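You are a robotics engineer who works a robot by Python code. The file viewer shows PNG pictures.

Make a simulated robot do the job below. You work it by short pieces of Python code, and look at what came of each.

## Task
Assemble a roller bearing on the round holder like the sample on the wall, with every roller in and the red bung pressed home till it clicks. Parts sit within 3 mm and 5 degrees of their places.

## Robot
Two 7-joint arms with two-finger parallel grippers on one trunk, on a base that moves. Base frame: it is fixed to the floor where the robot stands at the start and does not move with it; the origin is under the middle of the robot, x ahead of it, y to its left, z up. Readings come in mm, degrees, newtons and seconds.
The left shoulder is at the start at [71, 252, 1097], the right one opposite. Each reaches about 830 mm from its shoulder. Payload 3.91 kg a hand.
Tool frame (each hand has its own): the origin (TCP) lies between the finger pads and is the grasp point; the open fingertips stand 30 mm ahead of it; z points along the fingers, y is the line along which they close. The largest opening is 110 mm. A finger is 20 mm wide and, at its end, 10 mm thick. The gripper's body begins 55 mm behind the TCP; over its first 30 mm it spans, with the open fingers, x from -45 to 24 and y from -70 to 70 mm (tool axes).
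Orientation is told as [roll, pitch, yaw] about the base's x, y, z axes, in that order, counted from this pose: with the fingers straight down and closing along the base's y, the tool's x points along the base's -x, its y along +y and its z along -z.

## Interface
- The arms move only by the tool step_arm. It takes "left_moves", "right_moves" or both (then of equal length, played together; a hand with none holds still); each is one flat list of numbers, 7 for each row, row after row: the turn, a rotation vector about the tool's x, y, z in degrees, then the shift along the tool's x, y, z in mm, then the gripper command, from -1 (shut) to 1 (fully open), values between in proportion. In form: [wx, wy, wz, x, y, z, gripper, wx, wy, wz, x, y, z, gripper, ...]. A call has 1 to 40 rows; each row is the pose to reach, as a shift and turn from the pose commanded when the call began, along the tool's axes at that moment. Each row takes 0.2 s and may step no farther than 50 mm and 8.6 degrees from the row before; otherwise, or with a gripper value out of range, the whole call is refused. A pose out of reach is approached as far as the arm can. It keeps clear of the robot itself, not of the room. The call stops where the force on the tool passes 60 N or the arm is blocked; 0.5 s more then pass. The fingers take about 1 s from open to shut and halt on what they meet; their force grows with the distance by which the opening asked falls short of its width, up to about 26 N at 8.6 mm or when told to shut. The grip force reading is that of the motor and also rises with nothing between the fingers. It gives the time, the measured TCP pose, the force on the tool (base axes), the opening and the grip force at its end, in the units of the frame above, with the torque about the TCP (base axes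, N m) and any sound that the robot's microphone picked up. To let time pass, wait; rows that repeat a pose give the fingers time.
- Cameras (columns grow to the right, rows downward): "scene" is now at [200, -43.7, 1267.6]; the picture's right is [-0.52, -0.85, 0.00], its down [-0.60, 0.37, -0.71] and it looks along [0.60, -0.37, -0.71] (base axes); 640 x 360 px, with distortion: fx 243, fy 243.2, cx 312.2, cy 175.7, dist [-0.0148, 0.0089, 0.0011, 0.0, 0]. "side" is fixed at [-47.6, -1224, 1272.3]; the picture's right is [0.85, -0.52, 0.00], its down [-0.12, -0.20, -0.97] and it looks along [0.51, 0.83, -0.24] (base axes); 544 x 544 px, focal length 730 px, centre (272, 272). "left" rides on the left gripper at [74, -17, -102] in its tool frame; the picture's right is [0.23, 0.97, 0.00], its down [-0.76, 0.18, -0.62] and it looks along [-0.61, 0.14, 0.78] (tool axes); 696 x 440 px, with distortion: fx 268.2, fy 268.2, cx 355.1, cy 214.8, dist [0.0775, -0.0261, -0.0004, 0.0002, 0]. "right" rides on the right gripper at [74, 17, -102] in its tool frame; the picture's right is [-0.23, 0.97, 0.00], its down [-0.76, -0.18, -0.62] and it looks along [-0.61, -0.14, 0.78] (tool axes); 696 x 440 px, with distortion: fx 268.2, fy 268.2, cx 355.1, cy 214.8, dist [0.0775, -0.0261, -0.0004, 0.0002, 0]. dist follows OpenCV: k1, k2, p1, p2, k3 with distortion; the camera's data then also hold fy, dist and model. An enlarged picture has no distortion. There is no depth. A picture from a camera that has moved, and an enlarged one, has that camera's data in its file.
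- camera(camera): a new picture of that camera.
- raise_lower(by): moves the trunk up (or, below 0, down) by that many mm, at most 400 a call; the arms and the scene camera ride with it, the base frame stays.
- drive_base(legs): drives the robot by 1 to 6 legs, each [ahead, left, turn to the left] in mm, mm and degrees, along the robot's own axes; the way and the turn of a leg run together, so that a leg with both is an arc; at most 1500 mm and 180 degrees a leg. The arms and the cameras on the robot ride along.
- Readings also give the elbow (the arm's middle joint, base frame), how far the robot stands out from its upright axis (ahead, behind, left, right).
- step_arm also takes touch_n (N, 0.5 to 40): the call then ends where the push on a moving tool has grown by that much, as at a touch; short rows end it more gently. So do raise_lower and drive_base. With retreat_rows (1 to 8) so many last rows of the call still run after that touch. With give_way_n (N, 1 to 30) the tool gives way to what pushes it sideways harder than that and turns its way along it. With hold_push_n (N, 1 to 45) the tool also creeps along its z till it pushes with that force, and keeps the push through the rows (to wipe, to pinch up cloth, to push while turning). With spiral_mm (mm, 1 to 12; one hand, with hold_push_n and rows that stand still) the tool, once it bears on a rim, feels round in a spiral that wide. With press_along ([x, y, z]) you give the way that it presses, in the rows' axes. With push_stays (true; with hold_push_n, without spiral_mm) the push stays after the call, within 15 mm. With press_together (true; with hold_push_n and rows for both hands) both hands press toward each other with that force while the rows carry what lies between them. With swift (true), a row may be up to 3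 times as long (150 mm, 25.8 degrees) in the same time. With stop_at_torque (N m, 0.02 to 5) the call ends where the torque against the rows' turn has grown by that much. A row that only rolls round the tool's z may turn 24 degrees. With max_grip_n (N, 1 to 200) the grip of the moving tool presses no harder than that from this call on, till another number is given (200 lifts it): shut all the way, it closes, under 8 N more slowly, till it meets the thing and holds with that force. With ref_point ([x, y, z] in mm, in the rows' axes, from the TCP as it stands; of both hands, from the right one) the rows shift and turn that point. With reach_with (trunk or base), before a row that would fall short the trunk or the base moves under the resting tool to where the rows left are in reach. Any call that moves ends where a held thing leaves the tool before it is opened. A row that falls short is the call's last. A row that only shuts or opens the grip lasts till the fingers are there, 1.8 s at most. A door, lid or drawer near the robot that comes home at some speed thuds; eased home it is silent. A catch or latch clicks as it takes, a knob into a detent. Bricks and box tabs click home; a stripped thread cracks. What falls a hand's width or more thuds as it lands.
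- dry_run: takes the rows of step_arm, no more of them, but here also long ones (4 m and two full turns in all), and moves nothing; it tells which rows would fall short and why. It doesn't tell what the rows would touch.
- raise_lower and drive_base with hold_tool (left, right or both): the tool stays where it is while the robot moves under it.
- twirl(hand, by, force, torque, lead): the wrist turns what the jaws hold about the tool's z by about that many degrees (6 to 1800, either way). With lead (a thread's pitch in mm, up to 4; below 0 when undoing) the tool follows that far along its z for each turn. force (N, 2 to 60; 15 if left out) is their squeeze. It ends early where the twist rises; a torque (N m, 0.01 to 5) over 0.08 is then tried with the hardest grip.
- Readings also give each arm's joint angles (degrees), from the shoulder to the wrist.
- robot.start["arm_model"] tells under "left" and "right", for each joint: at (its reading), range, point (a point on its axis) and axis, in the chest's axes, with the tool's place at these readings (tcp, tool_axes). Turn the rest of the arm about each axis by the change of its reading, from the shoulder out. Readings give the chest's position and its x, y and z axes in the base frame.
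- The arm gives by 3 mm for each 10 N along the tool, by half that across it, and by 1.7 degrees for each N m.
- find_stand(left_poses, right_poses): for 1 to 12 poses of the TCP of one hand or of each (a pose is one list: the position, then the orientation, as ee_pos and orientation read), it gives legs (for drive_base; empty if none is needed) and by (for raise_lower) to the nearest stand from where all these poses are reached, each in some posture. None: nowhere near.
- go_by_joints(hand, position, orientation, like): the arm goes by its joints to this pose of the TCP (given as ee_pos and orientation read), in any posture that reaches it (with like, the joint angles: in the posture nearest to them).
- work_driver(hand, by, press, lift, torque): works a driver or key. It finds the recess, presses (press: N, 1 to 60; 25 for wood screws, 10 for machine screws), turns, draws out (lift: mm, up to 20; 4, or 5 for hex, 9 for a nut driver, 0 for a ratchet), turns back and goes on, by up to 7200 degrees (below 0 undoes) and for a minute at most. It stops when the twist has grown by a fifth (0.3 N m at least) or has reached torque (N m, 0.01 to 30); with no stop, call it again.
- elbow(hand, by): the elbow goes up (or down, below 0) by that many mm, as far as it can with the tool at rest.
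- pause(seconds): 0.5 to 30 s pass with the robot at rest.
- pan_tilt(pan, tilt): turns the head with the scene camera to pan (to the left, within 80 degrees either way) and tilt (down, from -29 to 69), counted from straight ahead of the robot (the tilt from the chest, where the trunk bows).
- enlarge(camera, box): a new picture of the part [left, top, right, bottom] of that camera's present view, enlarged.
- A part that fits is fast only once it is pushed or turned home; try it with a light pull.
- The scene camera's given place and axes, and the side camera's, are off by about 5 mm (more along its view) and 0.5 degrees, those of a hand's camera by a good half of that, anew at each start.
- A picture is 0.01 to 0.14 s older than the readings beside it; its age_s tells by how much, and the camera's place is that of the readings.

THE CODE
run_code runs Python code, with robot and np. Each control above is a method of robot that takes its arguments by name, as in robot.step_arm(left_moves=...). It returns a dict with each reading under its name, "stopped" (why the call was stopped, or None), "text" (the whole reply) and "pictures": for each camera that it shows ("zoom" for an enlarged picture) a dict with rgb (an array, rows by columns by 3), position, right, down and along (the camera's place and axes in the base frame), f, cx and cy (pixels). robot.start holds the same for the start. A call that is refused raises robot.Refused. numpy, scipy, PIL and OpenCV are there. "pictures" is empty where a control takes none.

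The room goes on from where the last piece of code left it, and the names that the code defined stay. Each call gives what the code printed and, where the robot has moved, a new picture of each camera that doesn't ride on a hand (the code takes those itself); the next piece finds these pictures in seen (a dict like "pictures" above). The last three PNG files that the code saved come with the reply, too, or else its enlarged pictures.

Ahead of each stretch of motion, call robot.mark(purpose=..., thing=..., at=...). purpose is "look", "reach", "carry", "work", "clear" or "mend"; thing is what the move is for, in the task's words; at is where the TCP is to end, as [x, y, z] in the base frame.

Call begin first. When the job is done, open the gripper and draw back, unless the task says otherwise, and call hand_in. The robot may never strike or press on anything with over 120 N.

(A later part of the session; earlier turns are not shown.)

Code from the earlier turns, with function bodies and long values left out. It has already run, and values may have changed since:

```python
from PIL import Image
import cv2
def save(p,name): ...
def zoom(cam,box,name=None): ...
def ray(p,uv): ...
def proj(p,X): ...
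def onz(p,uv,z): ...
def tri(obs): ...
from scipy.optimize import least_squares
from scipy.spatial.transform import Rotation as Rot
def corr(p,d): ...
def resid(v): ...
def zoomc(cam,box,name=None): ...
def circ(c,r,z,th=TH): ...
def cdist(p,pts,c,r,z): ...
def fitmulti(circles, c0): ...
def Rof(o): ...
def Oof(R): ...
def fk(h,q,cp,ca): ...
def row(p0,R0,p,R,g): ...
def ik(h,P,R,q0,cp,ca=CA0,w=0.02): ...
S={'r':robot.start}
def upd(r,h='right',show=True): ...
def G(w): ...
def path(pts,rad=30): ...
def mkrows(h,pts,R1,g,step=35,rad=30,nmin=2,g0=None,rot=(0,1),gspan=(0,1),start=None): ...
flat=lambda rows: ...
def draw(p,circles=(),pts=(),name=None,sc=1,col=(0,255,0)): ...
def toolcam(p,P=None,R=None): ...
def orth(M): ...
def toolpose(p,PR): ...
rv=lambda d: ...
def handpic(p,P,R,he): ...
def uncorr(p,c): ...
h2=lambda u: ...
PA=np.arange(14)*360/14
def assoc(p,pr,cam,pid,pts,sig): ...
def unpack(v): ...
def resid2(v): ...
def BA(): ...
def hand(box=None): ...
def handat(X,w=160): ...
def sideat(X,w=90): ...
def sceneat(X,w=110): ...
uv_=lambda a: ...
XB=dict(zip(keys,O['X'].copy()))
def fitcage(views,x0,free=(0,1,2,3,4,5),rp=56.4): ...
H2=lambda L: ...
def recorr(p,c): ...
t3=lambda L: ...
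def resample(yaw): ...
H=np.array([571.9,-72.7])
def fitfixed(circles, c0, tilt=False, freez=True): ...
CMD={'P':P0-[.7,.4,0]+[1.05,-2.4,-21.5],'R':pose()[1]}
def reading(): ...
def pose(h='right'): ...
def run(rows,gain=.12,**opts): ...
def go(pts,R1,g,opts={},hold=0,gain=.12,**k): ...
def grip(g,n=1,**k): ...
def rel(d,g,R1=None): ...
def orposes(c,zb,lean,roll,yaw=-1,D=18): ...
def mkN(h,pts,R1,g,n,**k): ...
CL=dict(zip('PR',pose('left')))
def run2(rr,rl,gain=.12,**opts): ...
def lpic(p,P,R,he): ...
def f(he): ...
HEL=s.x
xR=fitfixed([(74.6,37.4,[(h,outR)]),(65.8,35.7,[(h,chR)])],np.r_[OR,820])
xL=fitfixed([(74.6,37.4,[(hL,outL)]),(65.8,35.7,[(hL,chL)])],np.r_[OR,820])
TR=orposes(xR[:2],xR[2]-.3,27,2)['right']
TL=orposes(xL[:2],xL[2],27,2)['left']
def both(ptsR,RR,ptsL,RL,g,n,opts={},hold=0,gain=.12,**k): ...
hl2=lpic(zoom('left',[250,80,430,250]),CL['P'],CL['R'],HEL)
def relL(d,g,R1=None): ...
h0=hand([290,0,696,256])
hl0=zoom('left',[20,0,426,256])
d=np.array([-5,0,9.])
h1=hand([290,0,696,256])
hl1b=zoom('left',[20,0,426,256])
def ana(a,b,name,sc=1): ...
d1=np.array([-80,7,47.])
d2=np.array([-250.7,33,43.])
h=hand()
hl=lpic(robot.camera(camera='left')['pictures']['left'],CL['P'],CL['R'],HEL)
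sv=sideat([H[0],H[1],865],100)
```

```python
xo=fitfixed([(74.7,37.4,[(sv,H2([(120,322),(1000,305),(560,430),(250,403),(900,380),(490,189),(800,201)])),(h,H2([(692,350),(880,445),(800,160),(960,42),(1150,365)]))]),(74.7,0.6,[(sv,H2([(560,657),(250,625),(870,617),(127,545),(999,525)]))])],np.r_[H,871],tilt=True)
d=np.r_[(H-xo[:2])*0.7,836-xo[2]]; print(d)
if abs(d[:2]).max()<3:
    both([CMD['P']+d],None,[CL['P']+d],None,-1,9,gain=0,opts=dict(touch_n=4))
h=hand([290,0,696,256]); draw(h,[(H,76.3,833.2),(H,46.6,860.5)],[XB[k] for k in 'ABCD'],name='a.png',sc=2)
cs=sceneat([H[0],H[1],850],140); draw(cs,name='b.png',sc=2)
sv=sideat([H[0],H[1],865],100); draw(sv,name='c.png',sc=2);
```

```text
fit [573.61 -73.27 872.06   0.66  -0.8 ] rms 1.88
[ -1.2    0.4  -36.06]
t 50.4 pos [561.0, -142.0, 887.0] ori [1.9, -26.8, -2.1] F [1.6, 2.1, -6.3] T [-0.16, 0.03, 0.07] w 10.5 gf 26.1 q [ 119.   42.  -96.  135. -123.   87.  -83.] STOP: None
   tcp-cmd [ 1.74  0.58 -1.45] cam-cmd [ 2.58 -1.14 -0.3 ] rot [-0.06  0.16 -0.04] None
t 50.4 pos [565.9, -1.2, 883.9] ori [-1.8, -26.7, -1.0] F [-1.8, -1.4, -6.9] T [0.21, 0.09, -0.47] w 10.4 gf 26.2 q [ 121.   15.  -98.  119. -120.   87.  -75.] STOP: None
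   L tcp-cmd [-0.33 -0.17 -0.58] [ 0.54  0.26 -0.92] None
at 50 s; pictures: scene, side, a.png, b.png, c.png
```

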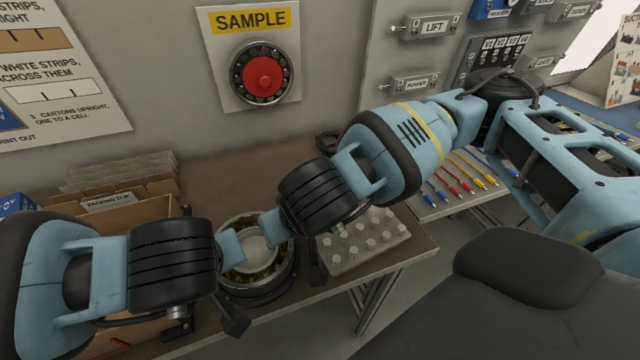

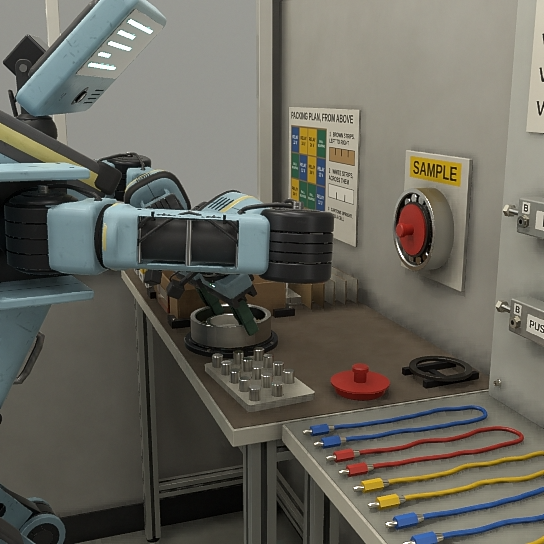

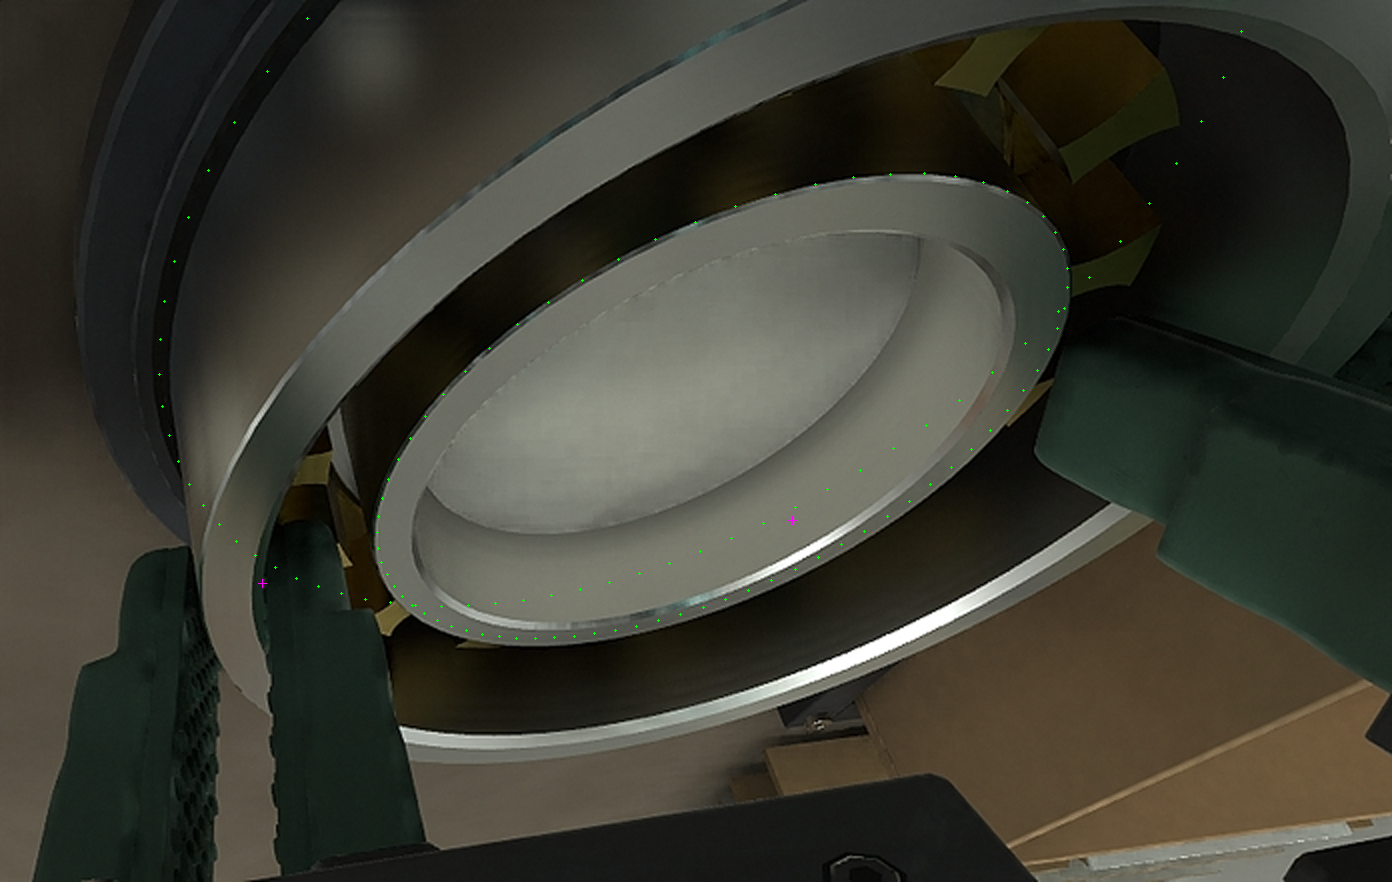

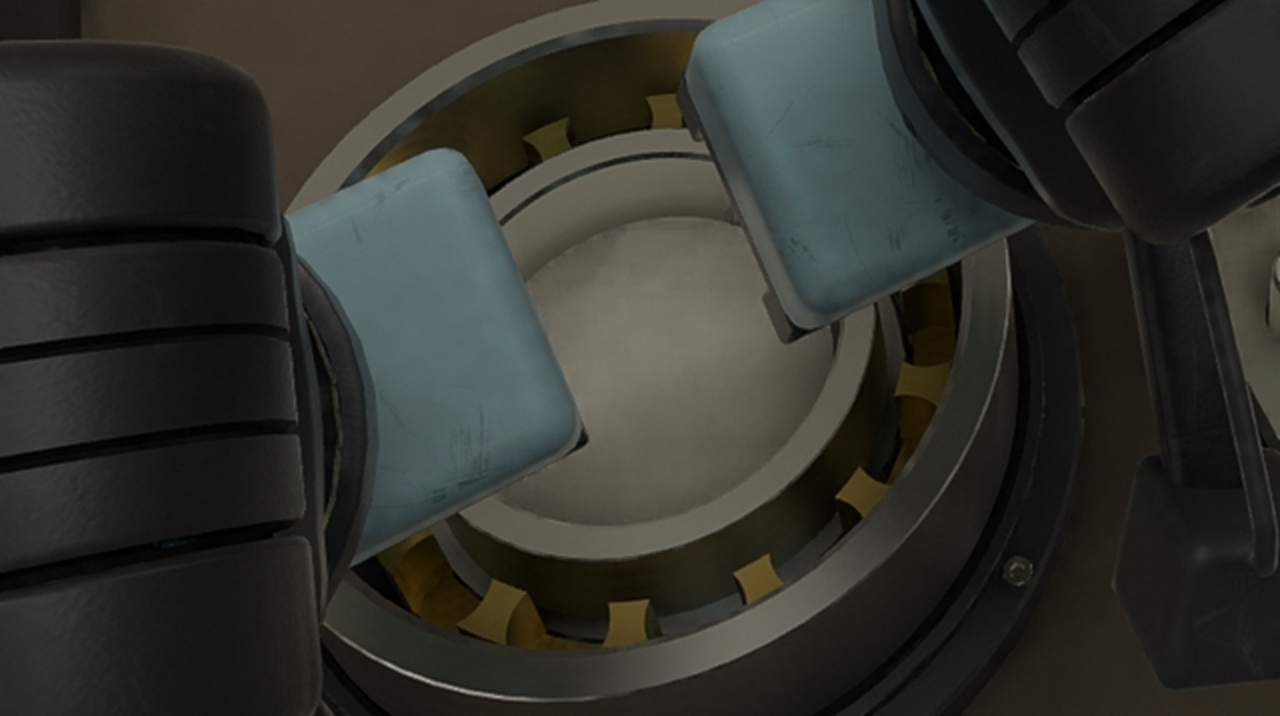

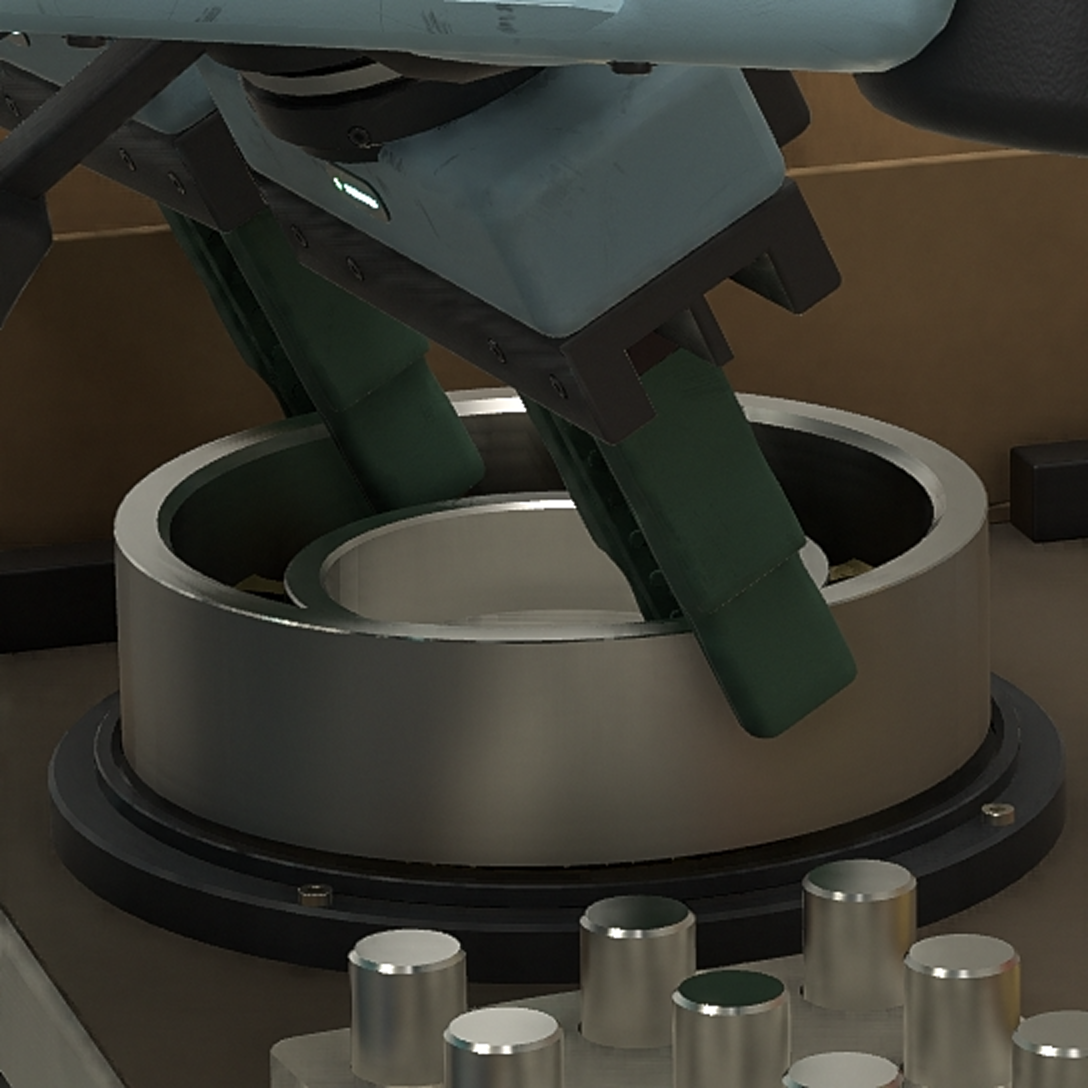

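```python
inn=[(h,H2([(374,540),(530,646),(1071,290),(920,173),(600,265),(470,365),(900,520),(750,595),(1000,428)])),(cs,H2([(610,559),(875,310),(660,128),(500,187),(800,482),(470,520)])),(sv,H2([(284,582),(829,570),(556,492)]))]
out=[(h,H2([(201,570),(490,764),(400,251),(600,100),(260,412),(800,705),(1000,612),(1130,530),(240,690)])),(cs,H2([(530,700),(1012,290),(640,0),(400,90),(800,608),(950,455),(350,642),(300,190)])),(sv,H2([(114,532),(989,510),(556,641),(490,389),(780,399),(250,617),(900,585)]))]
a=fitfixed([(46.6,31.7,inn[:1])],np.r_[H,829]); b=fitfixed([(74.7,37.4,out[:1])],np.r_[H,836]); print('hand',b-a)
a=fitfixed([(46.6,31.7,inn[1:])],np.r_[H,829]); b=fitfixed([(74.7,37.4,out[1:])],np.r_[H,836]); print('fixed',b-a)
b=fitfixed([(74.7,37.4,out[1:]),(74.7,.6,[(sv,H2([(556,868),(121,745),(991,725),(300,843),(850,832)]))])],np.r_[H,836],tilt=True); print('fixed tilt',b-a)
```

```text
fit [570.03 -73.89 830.95   0.     0.  ] rms 1.23
fit [568.67 -72.43 837.16   0.     0.  ] rms 2.18
hand [-1.36  1.45  6.21  0.    0.  ]
fit [571.26 -73.9  830.63   0.     0.  ] rms 1.05
fit [571.83 -71.98 835.8    0.     0.  ] rms 2.09
fixed [0.56 1.92 5.17 0.   0.  ]
fit [572.15 -71.82 835.13   0.32  -0.06] rms 2.58
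fixed tilt [ 0.88  2.08  4.5   0.32 -0.06]
at 50 s; pictures: none, as the robot has not moved
```

```python
d0=np.array([-.1,-1.4,-1]); d=np.array([-.1,-1.4,-8.5])
both([CMD['P']+d0,CMD['P']+d],None,[CL['P']+d0,CL['P']+d],None,-1,6,gain=0,rad=1,hold=2,opts=dict(touch_n=9))
sv=sideat([H[0],H[1],865],100); draw(sv,[(H,74.7,829.9+37.4)],name='c.png',sc=2);
```

```text
t 52.2 pos [560.5, -143.5, 881.5] ori [2.1, -26.9, -2.1] F [4.2, 2.1, 0.0] T [-0.19, 0.06, 0.0] w 10.5 gf 26.0 q [ 118.   42.  -97.  135. -124.   86.  -83.] STOP: None
   tcp-cmd [1.34 0.48 1.55] cam-cmd [0.91 0.05 2.42] rot [ 0.1   0.02 -0.07] [3.62, 2.42, -0.8]
t 52.2 pos [566.4, -2.1, 880.5] ori [-2.1, -26.7, -0.8] F [-2.4, -2.6, -0.6] T [0.29, 0.19, -0.34] w 10.5 gf 25.9 q [ 121.   15.  -99.  119. -120.   87.  -75.] STOP: None
   L tcp-cmd [0.27 0.33 4.52] [ 0.27  0.26 -0.85] [-2.81, -2.18, -1.33]
at 52 s; pictures: scene, side, c.png
```

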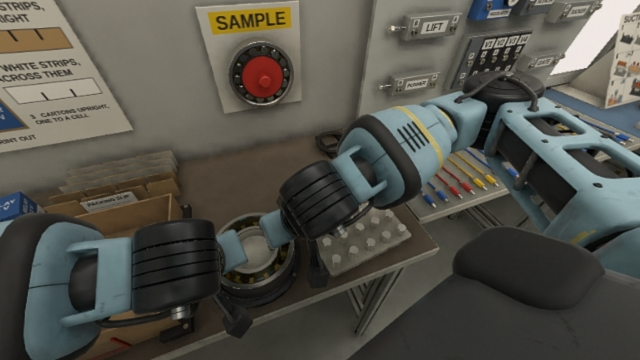

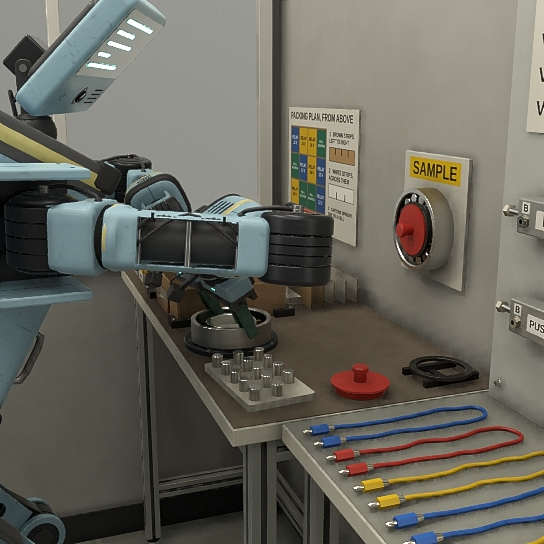

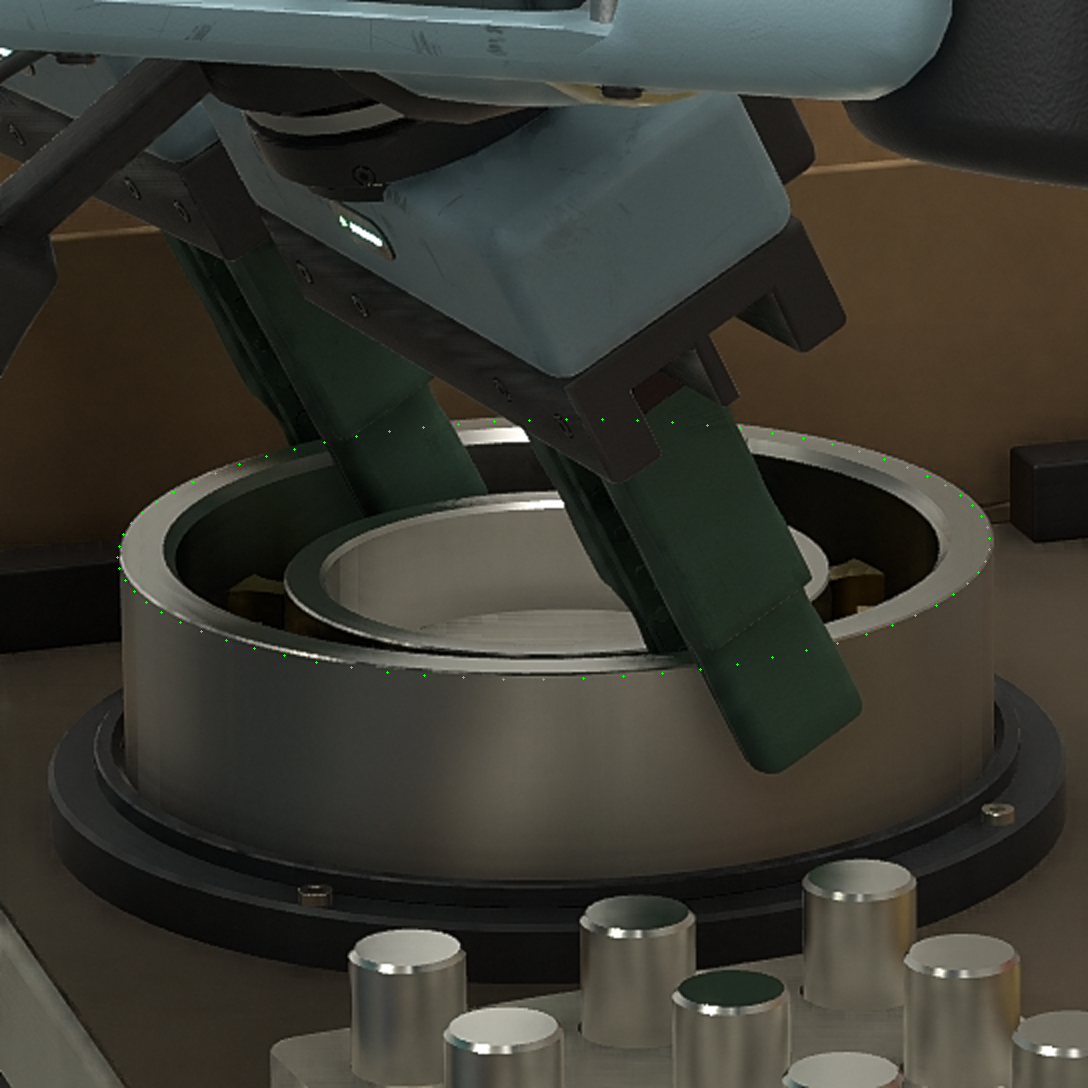

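```python
def bright(p,g=.65):
    q=dict(p); q['rgb']=np.clip((p['rgb']/255.)**g*255,0,255).astype(np.uint8); return q
h=hand([330,0,696,232]); draw(bright(h),name='a.png',sc=2)
hl=lpic(zoom('left',[0,0,380,240]),CL['P'],rv([.3,.2,-.85])@CL['R'],HEL); draw(bright(hl),name='b.png',sc=2)
cs=sceneat([H[0],H[1],864],140); draw(bright(cs),name='c.png',sc=2);
```

```text
at 52 s; pictures: a.png, b.png, c.png
```

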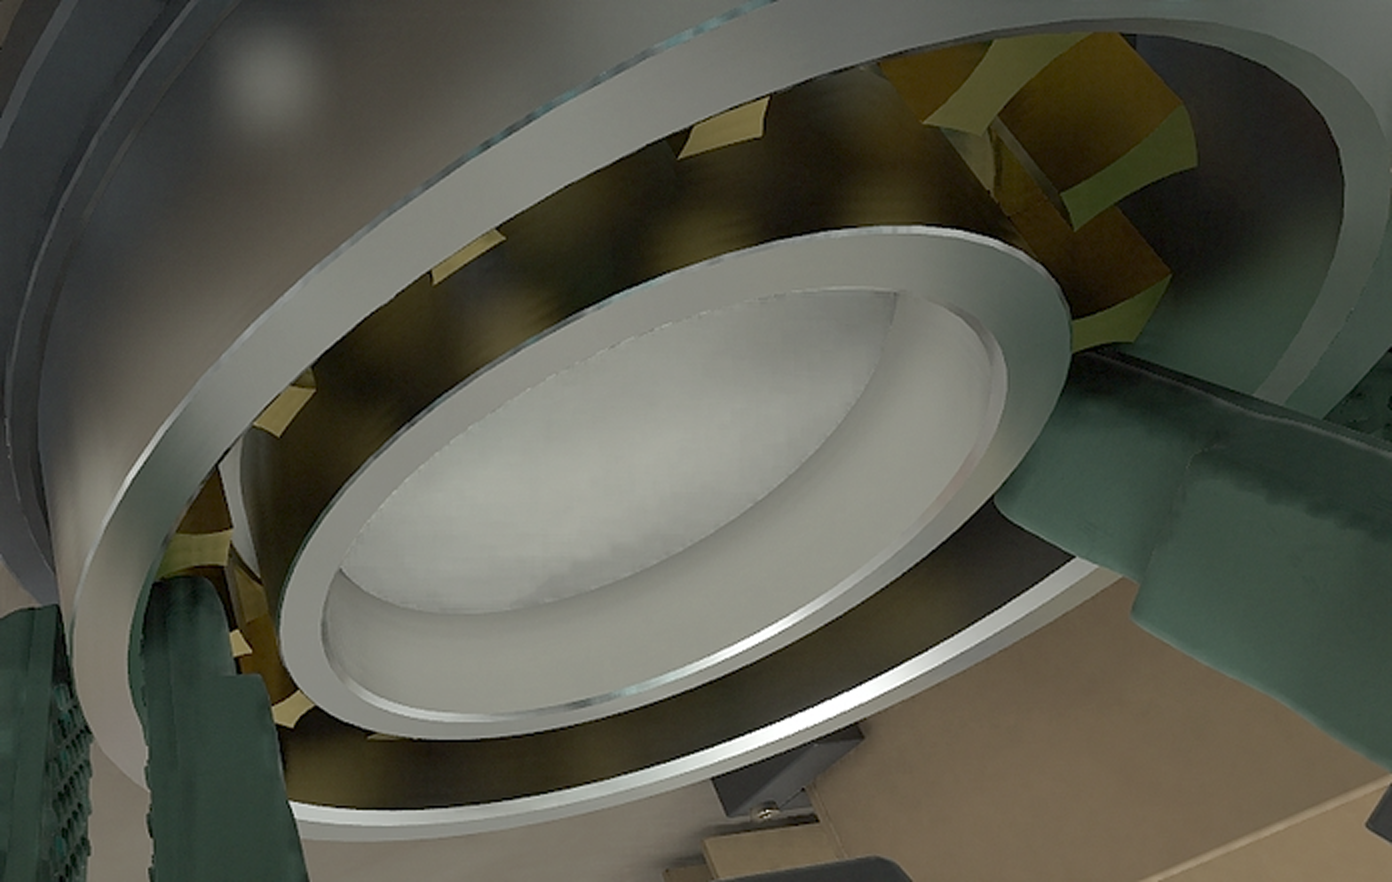

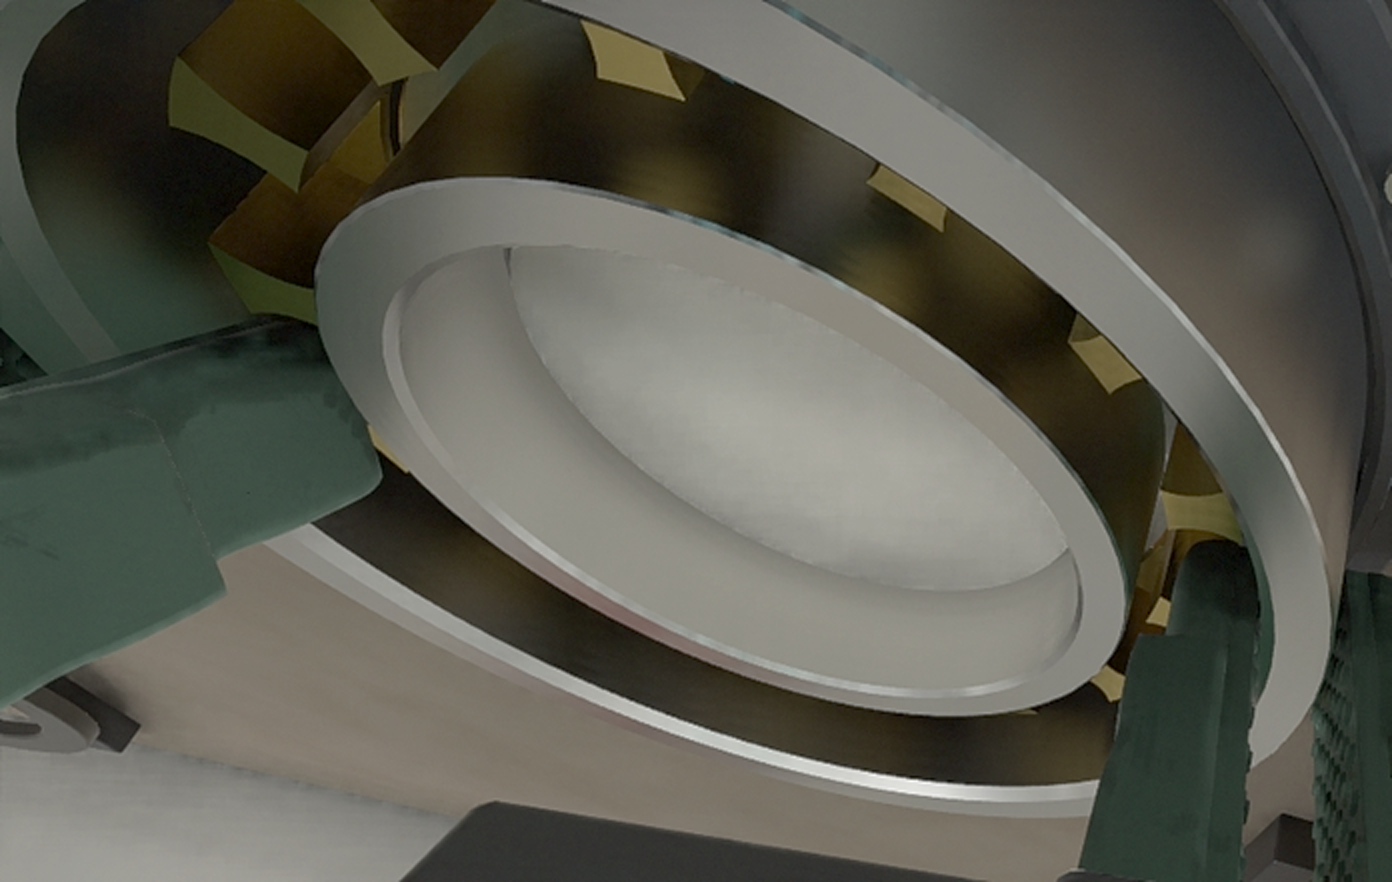

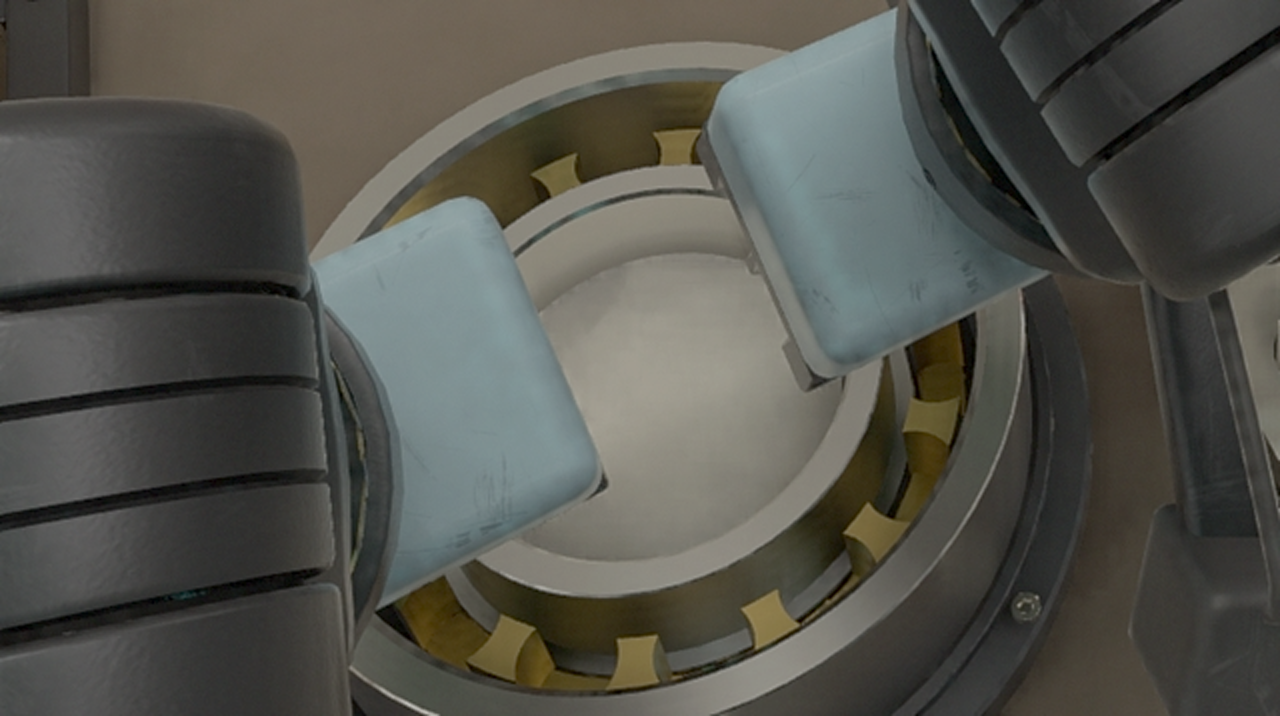

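```python
V=[h,hl,cs]
INN=[H2([(321,628),(470,722),(1008,385),(850,288),(600,352),(450,445),(800,622),(950,508)]),H2([(383,325),(540,244),(1083,600),(930,697),(800,316),(980,435),(600,600),(460,485)]),H2([(680,188),(560,221),(620,561),(760,508),(835,415)])]
OUT=[H2([(128,655),(1150,17),(1391,160),(1340,335),(400,826),(700,779),(1000,632),(550,192),(350,331),(800,78),(205,480)]),H2([(1277,615),(1000,802),(700,742),(400,605),(800,116),(1000,252),(1190,433),(620,25)]),H2([(680,68),(500,122),(400,196),(570,696),(800,635),(930,495),(979,340),(400,642)])]
CH=[H2([(1345,195),(1280,75),(1300,330),(400,810),(700,755),(1000,609)]),H2([(16,120),(60,277),(400,583),(700,723),(1000,785)]),H2([(680,81),(520,126),(440,174)])]
def f(v):
    out=[]
    for i,p in enumerate(V):
        q=dict(p); q['position']=p['position']+v[3*i:3*i+3]
        out+=[cdist(q,INN[i],H,v[9],861.3),cdist(q,OUT[i],H+v[10:12],v[12],861.3+v[13]),cdist(q,CH[i],H+v[10:12],65.8,861.3+v[14])]
    return np.concatenate(out)
s=least_squares(f,np.r_[np.zeros(9),41.2,0,0,67.8,5.7,3.7],loss='soft_l1'); print(s.x,s.fun.std()); print(np.sqrt(np.diag(np.linalg.inv(s.jac.T@s.jac)))*s.fun.std())
```

```text
[ 0.46  0.65  2.18 -1.75  0.11  4.46 -3.34  0.82  4.64 41.11 -0.07 -0.33 67.96  5.87  3.85] 1.3007221254201973
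[0.63 0.32 0.44 0.61 0.35 0.45 1.18 0.38 1.82 0.23 0.42 0.19 0.17 0.29 0.34]
at 52 s; pictures: none, as the robot has not moved
```

```python
RR=Rof([0,0,-6]); ZG=870.7
robot.mark(purpose='clear',thing='outer ring',at=(CMD['P']+[0,0,35]).tolist())
run2([rel([0,0,0],G(17))],[relL([0,0,0],G(17))],gain=0)
pre=np.r_[XB['r10'][:2],896]
robot.mark(purpose='reach',thing='roller',at=[pre[0],pre[1],ZG])
n=16
rr=mkN('right',[CMD['P']+[0,0,52],pre+[0,0,34],pre],RR,G(27),n,g0=G(17),gspan=(.35,.6),rot=(.22,.85),rad=[24,24])
# left: same gentle lift first, then away
zs=[4,13,26,42]
rl=[relL([0,0,z],G(17)) for z in zs]
P_,s_=path([CL['P']+[0,0,42],CL['P']+[0,10,110],[495,235,1040]],50); Rend=Rof([0,0,15]); rvL=np.degrees(Rot.from_matrix(CL['R'].T@Rend).as_rotvec())
m=n-len(zs); w=np.sin(np.linspace(.6,np.pi-.15,m)); us=np.cumsum(w)/w.sum()
for u in us:
    p=np.array([np.interp(u*s_[-1],s_,P_[:,k]) for k in range(3)]); rl.append(list(rvL*u)+list(CL['R'].T@(p-CL['P']))+[G(17+(110-17)*np.clip((u-.3)/.7,0,1))])
print(len(rr),len(rl),np.round([(CMD['R']@np.array(r[3:6])) for r in rr[:7]]))
d=robot.dry_run(left_moves=flat(rl),right_moves=flat(rr))['text']; print(d)
if 'every row' in d: run2(rr,rl,gain=.4)
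h=hand(); draw(h,[(XB['r%d'%i],8,849.1) for i in range(14)],name='a.png',sc=2)
cs=sceneat([H[0],H[1],860],130); draw(bright(cs),pts=circ(H,56.4,852.6,np.radians(PA-1)),name='c.png',sc=2);
```

```text
t 53.8 pos [559.0, -141.9, 883.1] ori [1.8, -27.1, -1.8] F [0.3, 0.1, -0.5] T [0.0, 0.01, -0.02] w 17.6 gf 0.0 q [ 118.   42.  -97.  135. -124.   86.  -83.] STOP: None
   tcp-cmd [-0.16  2.08  3.15] cam-cmd [1.87 0.83 3.88] rot [-0.17 -0.17  0.16] [0.3, 0.62, -1.79]
t 53.8 pos [564.7, -2.3, 880.7] ori [-1.6, -26.7, -1.4] F [-0.4, -0.5, 0.5] T [0.0, 0.01, 0.04] w 17.4 gf 0.1 q [ 121.   15.  -99.  119. -120.   87.  -75.] STOP: None
   L tcp-cmd [-1.43  0.13  4.72] [ 0.72  0.25 -1.23] [-0.25, -0.74, -2.3]
16 16 [[  0.   0.   1.]
 [  0.   0.   6.]
 [  0.   0.  12.]
 [  0.   0.  20.]
 [ -0.  -0.  30.]
 [ -0.  -2.  41.]
 [ -1. -10.  49.]]
every row is in reach
t 57.4 pos [554.4, -203.9, 894.7] ori [0.3, 0.1, -6.1] F [-0.3, 0.0, -0.5] T [0.03, -0.01, -0.02] w 26.3 gf 0.0 q [ 120.   50.  -92.  122.  -91.   88. -102.] STOP: None
   tcp-cmd [-0.53 -0.26 -1.3 ] cam-cmd [ 0.99 -0.78  0.45] rot [ 0.31 -0.07 -0.02] None
t 57.4 pos [494.2, 235.7, 1042.3] ori [0.2, -0.3, 14.7] F [0.2, 0.0, -0.2] T [0.01, 0.03, 0.0] w 107.7 gf 0.0 q [132.  57. -75. 130. -69. 105. -89.] STOP: None
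   L tcp-cmd [-0.8  0.7  2.3] [ 0.27 -0.24 -0.3 ] None
at 57 s; pictures: scene, side, a.png, c.png
```

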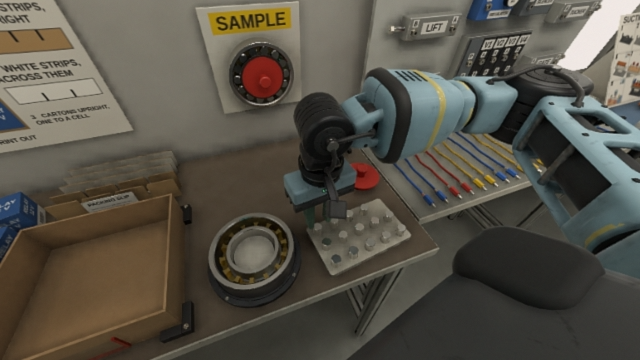

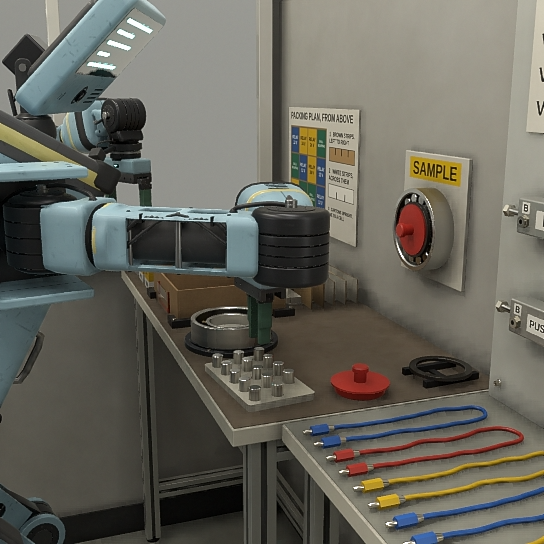

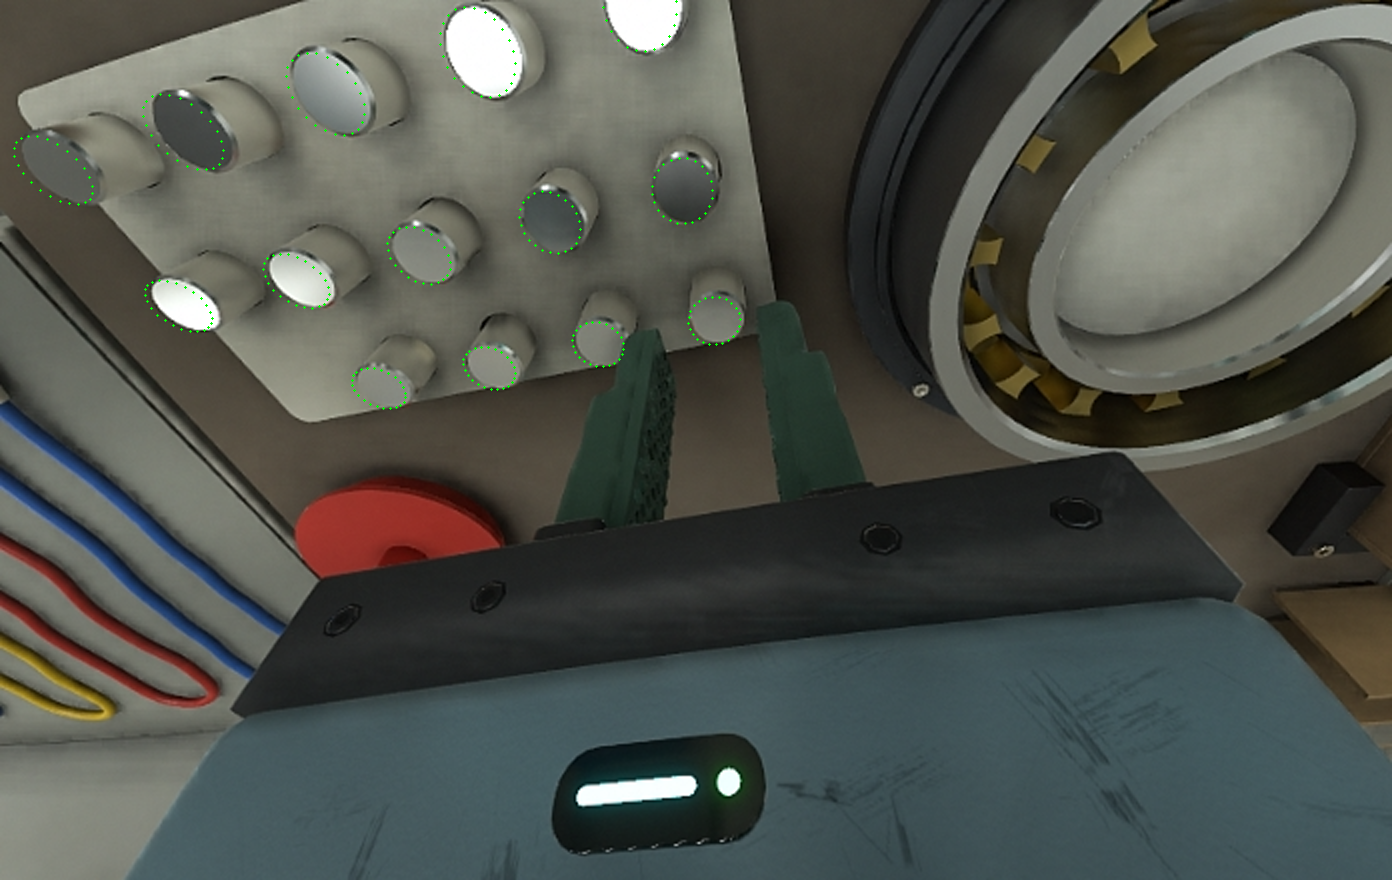

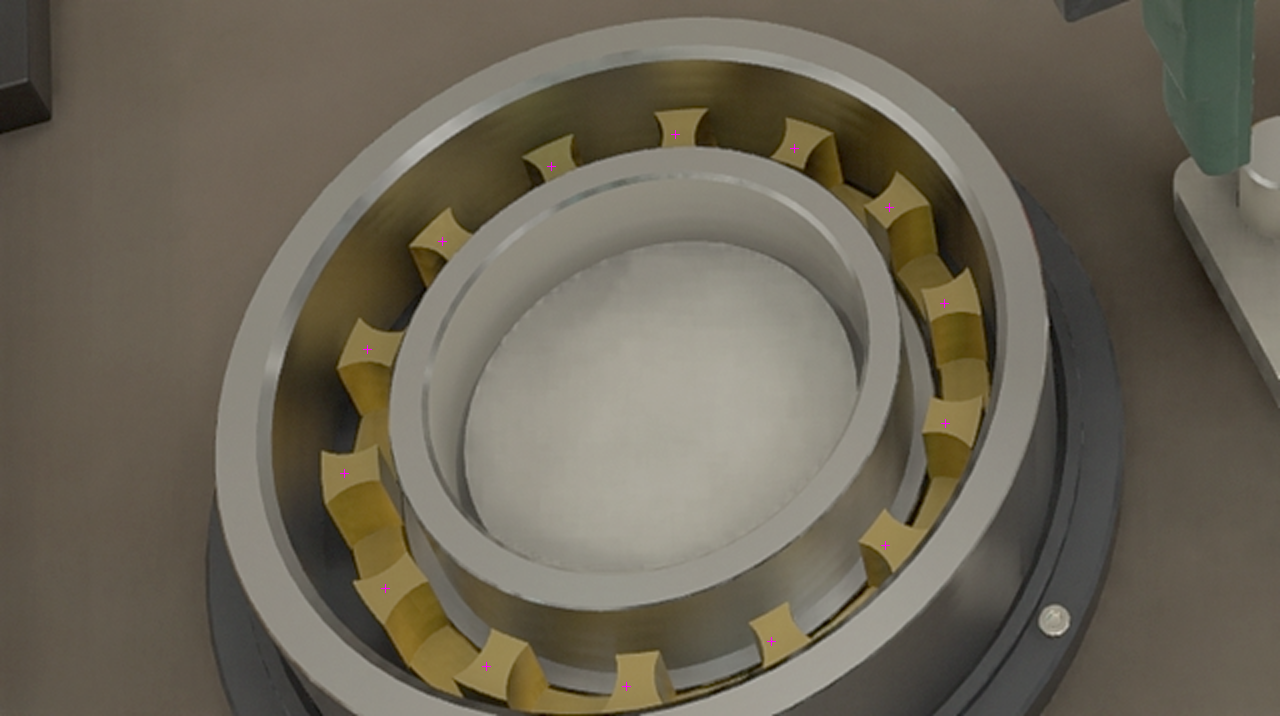

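```python
from scipy.ndimage import map_coordinates
from scipy.optimize import minimize
import itertools,time
def gripmask(p,w,roller=False):
    m=np.ones(p['rgb'].shape[:2],np.uint8)
    if 'P' not in p: return m
    bx=[((-11,11),(s*(w/2-.3),s*(w/2+11)),(0,30.6)) for s in(-1,1)]+[((-12,12),(s*(w/2-.3),s*(w/2+15.5)),(-56,8)) for s in(-1,1)]+[((-40,25),(-56,56),(-75,-54))]
    if roller: bx.append(((-10.5,10.5),(-9.5,9.5),(20,49)))
    for b in bx:
        U=proj(p,p['P']+np.array(list(itertools.product(*b)))@p['R'].T)
        cv2.fillConvexPoly(m,cv2.convexHull(np.clip(U,-2e4,2e4).astype(np.int32)),0)
    return m
def grads(p,s):
    c=p.setdefault('_g',{})
    if s not in c:
        I=cv2.GaussianBlur((p['rgb'].astype(np.float32).mean(2)/255)**.6*255,(0,0),s)
        c[s]=(cv2.Sobel(I,cv2.CV_32F,1,0)/8*s,cv2.Sobel(I,cv2.CV_32F,0,1)/8*s)
    return c[s]
def escore(p,X,T_,s):
    U=proj(p,X); t=proj(p,X+.05*T_)-U; t/=np.linalg.norm(t,axis=1,keepdims=True)
    gx,gy=[map_coordinates(g,U.T[::-1],order=1) for g in grads(p,s)]
    gn=np.abs(gx*t[:,1]-gy*t[:,0]); return np.sqrt(gn+.5).sum()
def visible(p,X,m):
    U=proj(p,X); hh,ww=m.shape; ok=(U[:,0]>8)&(U[:,0]<ww-9)&(U[:,1]>8)&(U[:,1]<hh-9)&((X-p['position'])@p['along']>20)
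    ok[ok]=m[U[ok,1].astype(int),U[ok,0].astype(int)]>0; return ok
def efit(pics,model,v0,step,scales=(3,1.3),masks=None,vis=None):
    v=np.array(v0,float)
    for s in scales:
        X,_=model(v); oks=[visible(p,X,m) for p,m in zip(pics,masks)]
        if vis: oks=[o&vis(p,X) for o,p in zip(oks,pics)]
        N=max(1,sum(o.sum() for o in oks))
        def f(v):
            X,T_=model(v); return -sum(escore(p,X[o],T_[o],s) for p,o in zip(pics,oks) if o.any())/N
        r=minimize(f,v,method='Nelder-Mead',options=dict(initial_simplex=np.r_[[v],v+np.diag(step)*s/3],xatol=.01,fatol=1e-4)); v=r.x
    return v,-r.fun,N
def circs(L,n=160):
    th=np.linspace(0,2*np.pi,n,endpoint=False)
    return np.concatenate([circ((0,0),r,z,th) for r,z in L]),np.tile(np.stack([-np.sin(th),np.cos(th),0*th],1),(len(L),1))
ZI=861.3
RINGS=[(41.1,0),(46.5,-.3),(67.9,5.9),(74.4,5.6)]
XR_,TR_=circs(RINGS,200)
def fitrings(pics,masks,v0=None): return efit(pics,lambda v:(XR_+v,TR_),np.r_[H,ZI] if v0 is None else v0,[1,1,1],masks=masks,scales=(4,2,1.2))
XL_,TL_=circs([(8,0),(9,-1)],60)
def fitroller(p,c,z,m): return efit([p],lambda v:(XL_+[v[0],v[1],z],TL_),c[:2],[.6,.6],masks=[m],scales=(5,2.5,1.3))
# post outline (post on +x axis)
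def postmodel():
    X=[];T_=[]
    for r,hw in((61.3,4.6),(51.45,2.8)):
        for y in np.linspace(-hw,hw,6): X.append([np.sqrt(r*r-y*y),y,0]);T_.append([-y/r,1,0])
    for sg_ in(-1,1):
        a=np.radians(180/14)*sg_; c=56.35*np.array([np.cos(a),np.sin(a),0]); er=c/56.35; et=np.array([-er[1],er[0],0])*(-sg_)
        for b in np.linspace(-.54,.42,7): X.append(c+9.75*(np.cos(b)*et+np.sin(b)*er)); T_.append(-np.sin(b)*et+np.cos(b)*er)
    X=np.array(X);T_=np.array(T_)
    return np.concatenate([X@rv([0,0,a]).T for a in PA]),np.concatenate([T_@rv([0,0,a]).T for a in PA])
XP_,TP_=postmodel()
def cagevis(c):
    def vis(p,X):
        d=p['position']-X; rad=lambda z:np.linalg.norm((X+d*((z-X[:,2])/d[:,2])[:,None])[:,:2]-c[:2],axis=1)
        return (rad(c[2])>47.5)&(rad(c[2]+5.9)<67.1)&(rad(c[2]+3.85)<65)
    return vis
def fitcage2(pics,masks,c,a0,dz=-8.7):
    return efit(pics,lambda v:(XP_@rv([0,0,v[2]]).T+[v[0],v[1],c[2]+dz],TP_@rv([0,0,v[2]]).T),[c[0],c[1],a0],[.7,.7,.7],masks=masks,vis=cagevis(c),scales=(4,2,1.2))
def dots(im,p,X,sc,col):
    for u in proj(p,X):
        if abs(u).max()<5000: cv2.circle(im,tuple(np.round((u+.5)*sc-.5).astype(int)),1 if sc>1 else 0,col,-1)
def showfit(p,c,cg,name,sc=2,extra=None):
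    im=draw(bright(p),sc=sc); dots(im,p,XR_[::2]+c,sc,(0,255,0))
    X=XP_@rv([0,0,cg[2]]).T+[cg[0],cg[1],c[2]-8.7]; dots(im,p,X[cagevis(c)(p,X)],sc,(255,0,255))
    if extra is not None: dots(im,p,extra,sc,(255,0,0))
    if name: Image.fromarray(im).save(name)
    return im
t0=time.time()
m=[gripmask(cs,0)]; c,sc_,N=fitrings([cs],m); cg,s2,N2=fitcage2([cs],m,c,-1); print('scene',c,sc_,N,cg,s2,N2); showfit(cs,c,cg,'a.png')
hb=hand([430,0,696,250]); m=[gripmask(hb,26.3)]; c,sc_,N=fitrings([hb],m); cg,s2,N2=fitcage2([hb],m,c,-1); print('hand',c,sc_,N,cg,s2,N2); showfit(hb,c,cg,'b.png')
ims=[];RP={}
for i in range(1,14):
    X=np.r_[XB['r%d'%i][:2],849.1]; p=handat(X,150); v,s_,N=fitroller(p,X,849.1,gripmask(p,26.3)); RP[i]=v; print(i,v-X[:2],round(s_,2),N)
    im=p['rgb'].copy(); dots(im,p,XL_+[v[0],v[1],849.1],1,(0,255,0)); u=proj(p,X)[0].astype(int); im=np.pad(im,((150,150),(150,150),(0,0))); ims.append(im[u[1]+20:u[1]+280,u[0]+20:u[0]+280])
ims+=[0*ims[0]]*2
Image.fromarray(np.vstack([np.hstack(ims[k*5:k*5+5]) for k in range(3)])).save('c.png'); print(time.time()-t0)
```

```text
scene [570.89 -72.98 863.53] 3.30354835131688 744 [570.81 -73.83  -0.72] 3.564884751033534 300
hand [571.9  -72.08 861.64] 3.5018907104965544 507 [571.59 -73.12  -0.63] 3.868323441678097 146
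1 [0.62 1.42] 4.56 120
2 [0.33 1.48] 3.28 120
3 [0.9  2.03] 3.17 120
4 [0.46 2.17] 2.41 120
5 [0.1  1.04] 2.89 120
6 [0.13 1.27] 2.92 120
7 [0.28 1.58] 2.93 120
8 [0.23 2.  ] 4.27 120
9 [0.47 2.3 ] 5.0 120
10 [-0.06  1.34] 2.97 120
11 [0.21 1.51] 3.21 84
12 [0.11 1.71] 3.19 120
13 [0.26 1.91] 2.73 120
17.60128140449524
at 57 s; pictures: a.png, b.png, c.png
```

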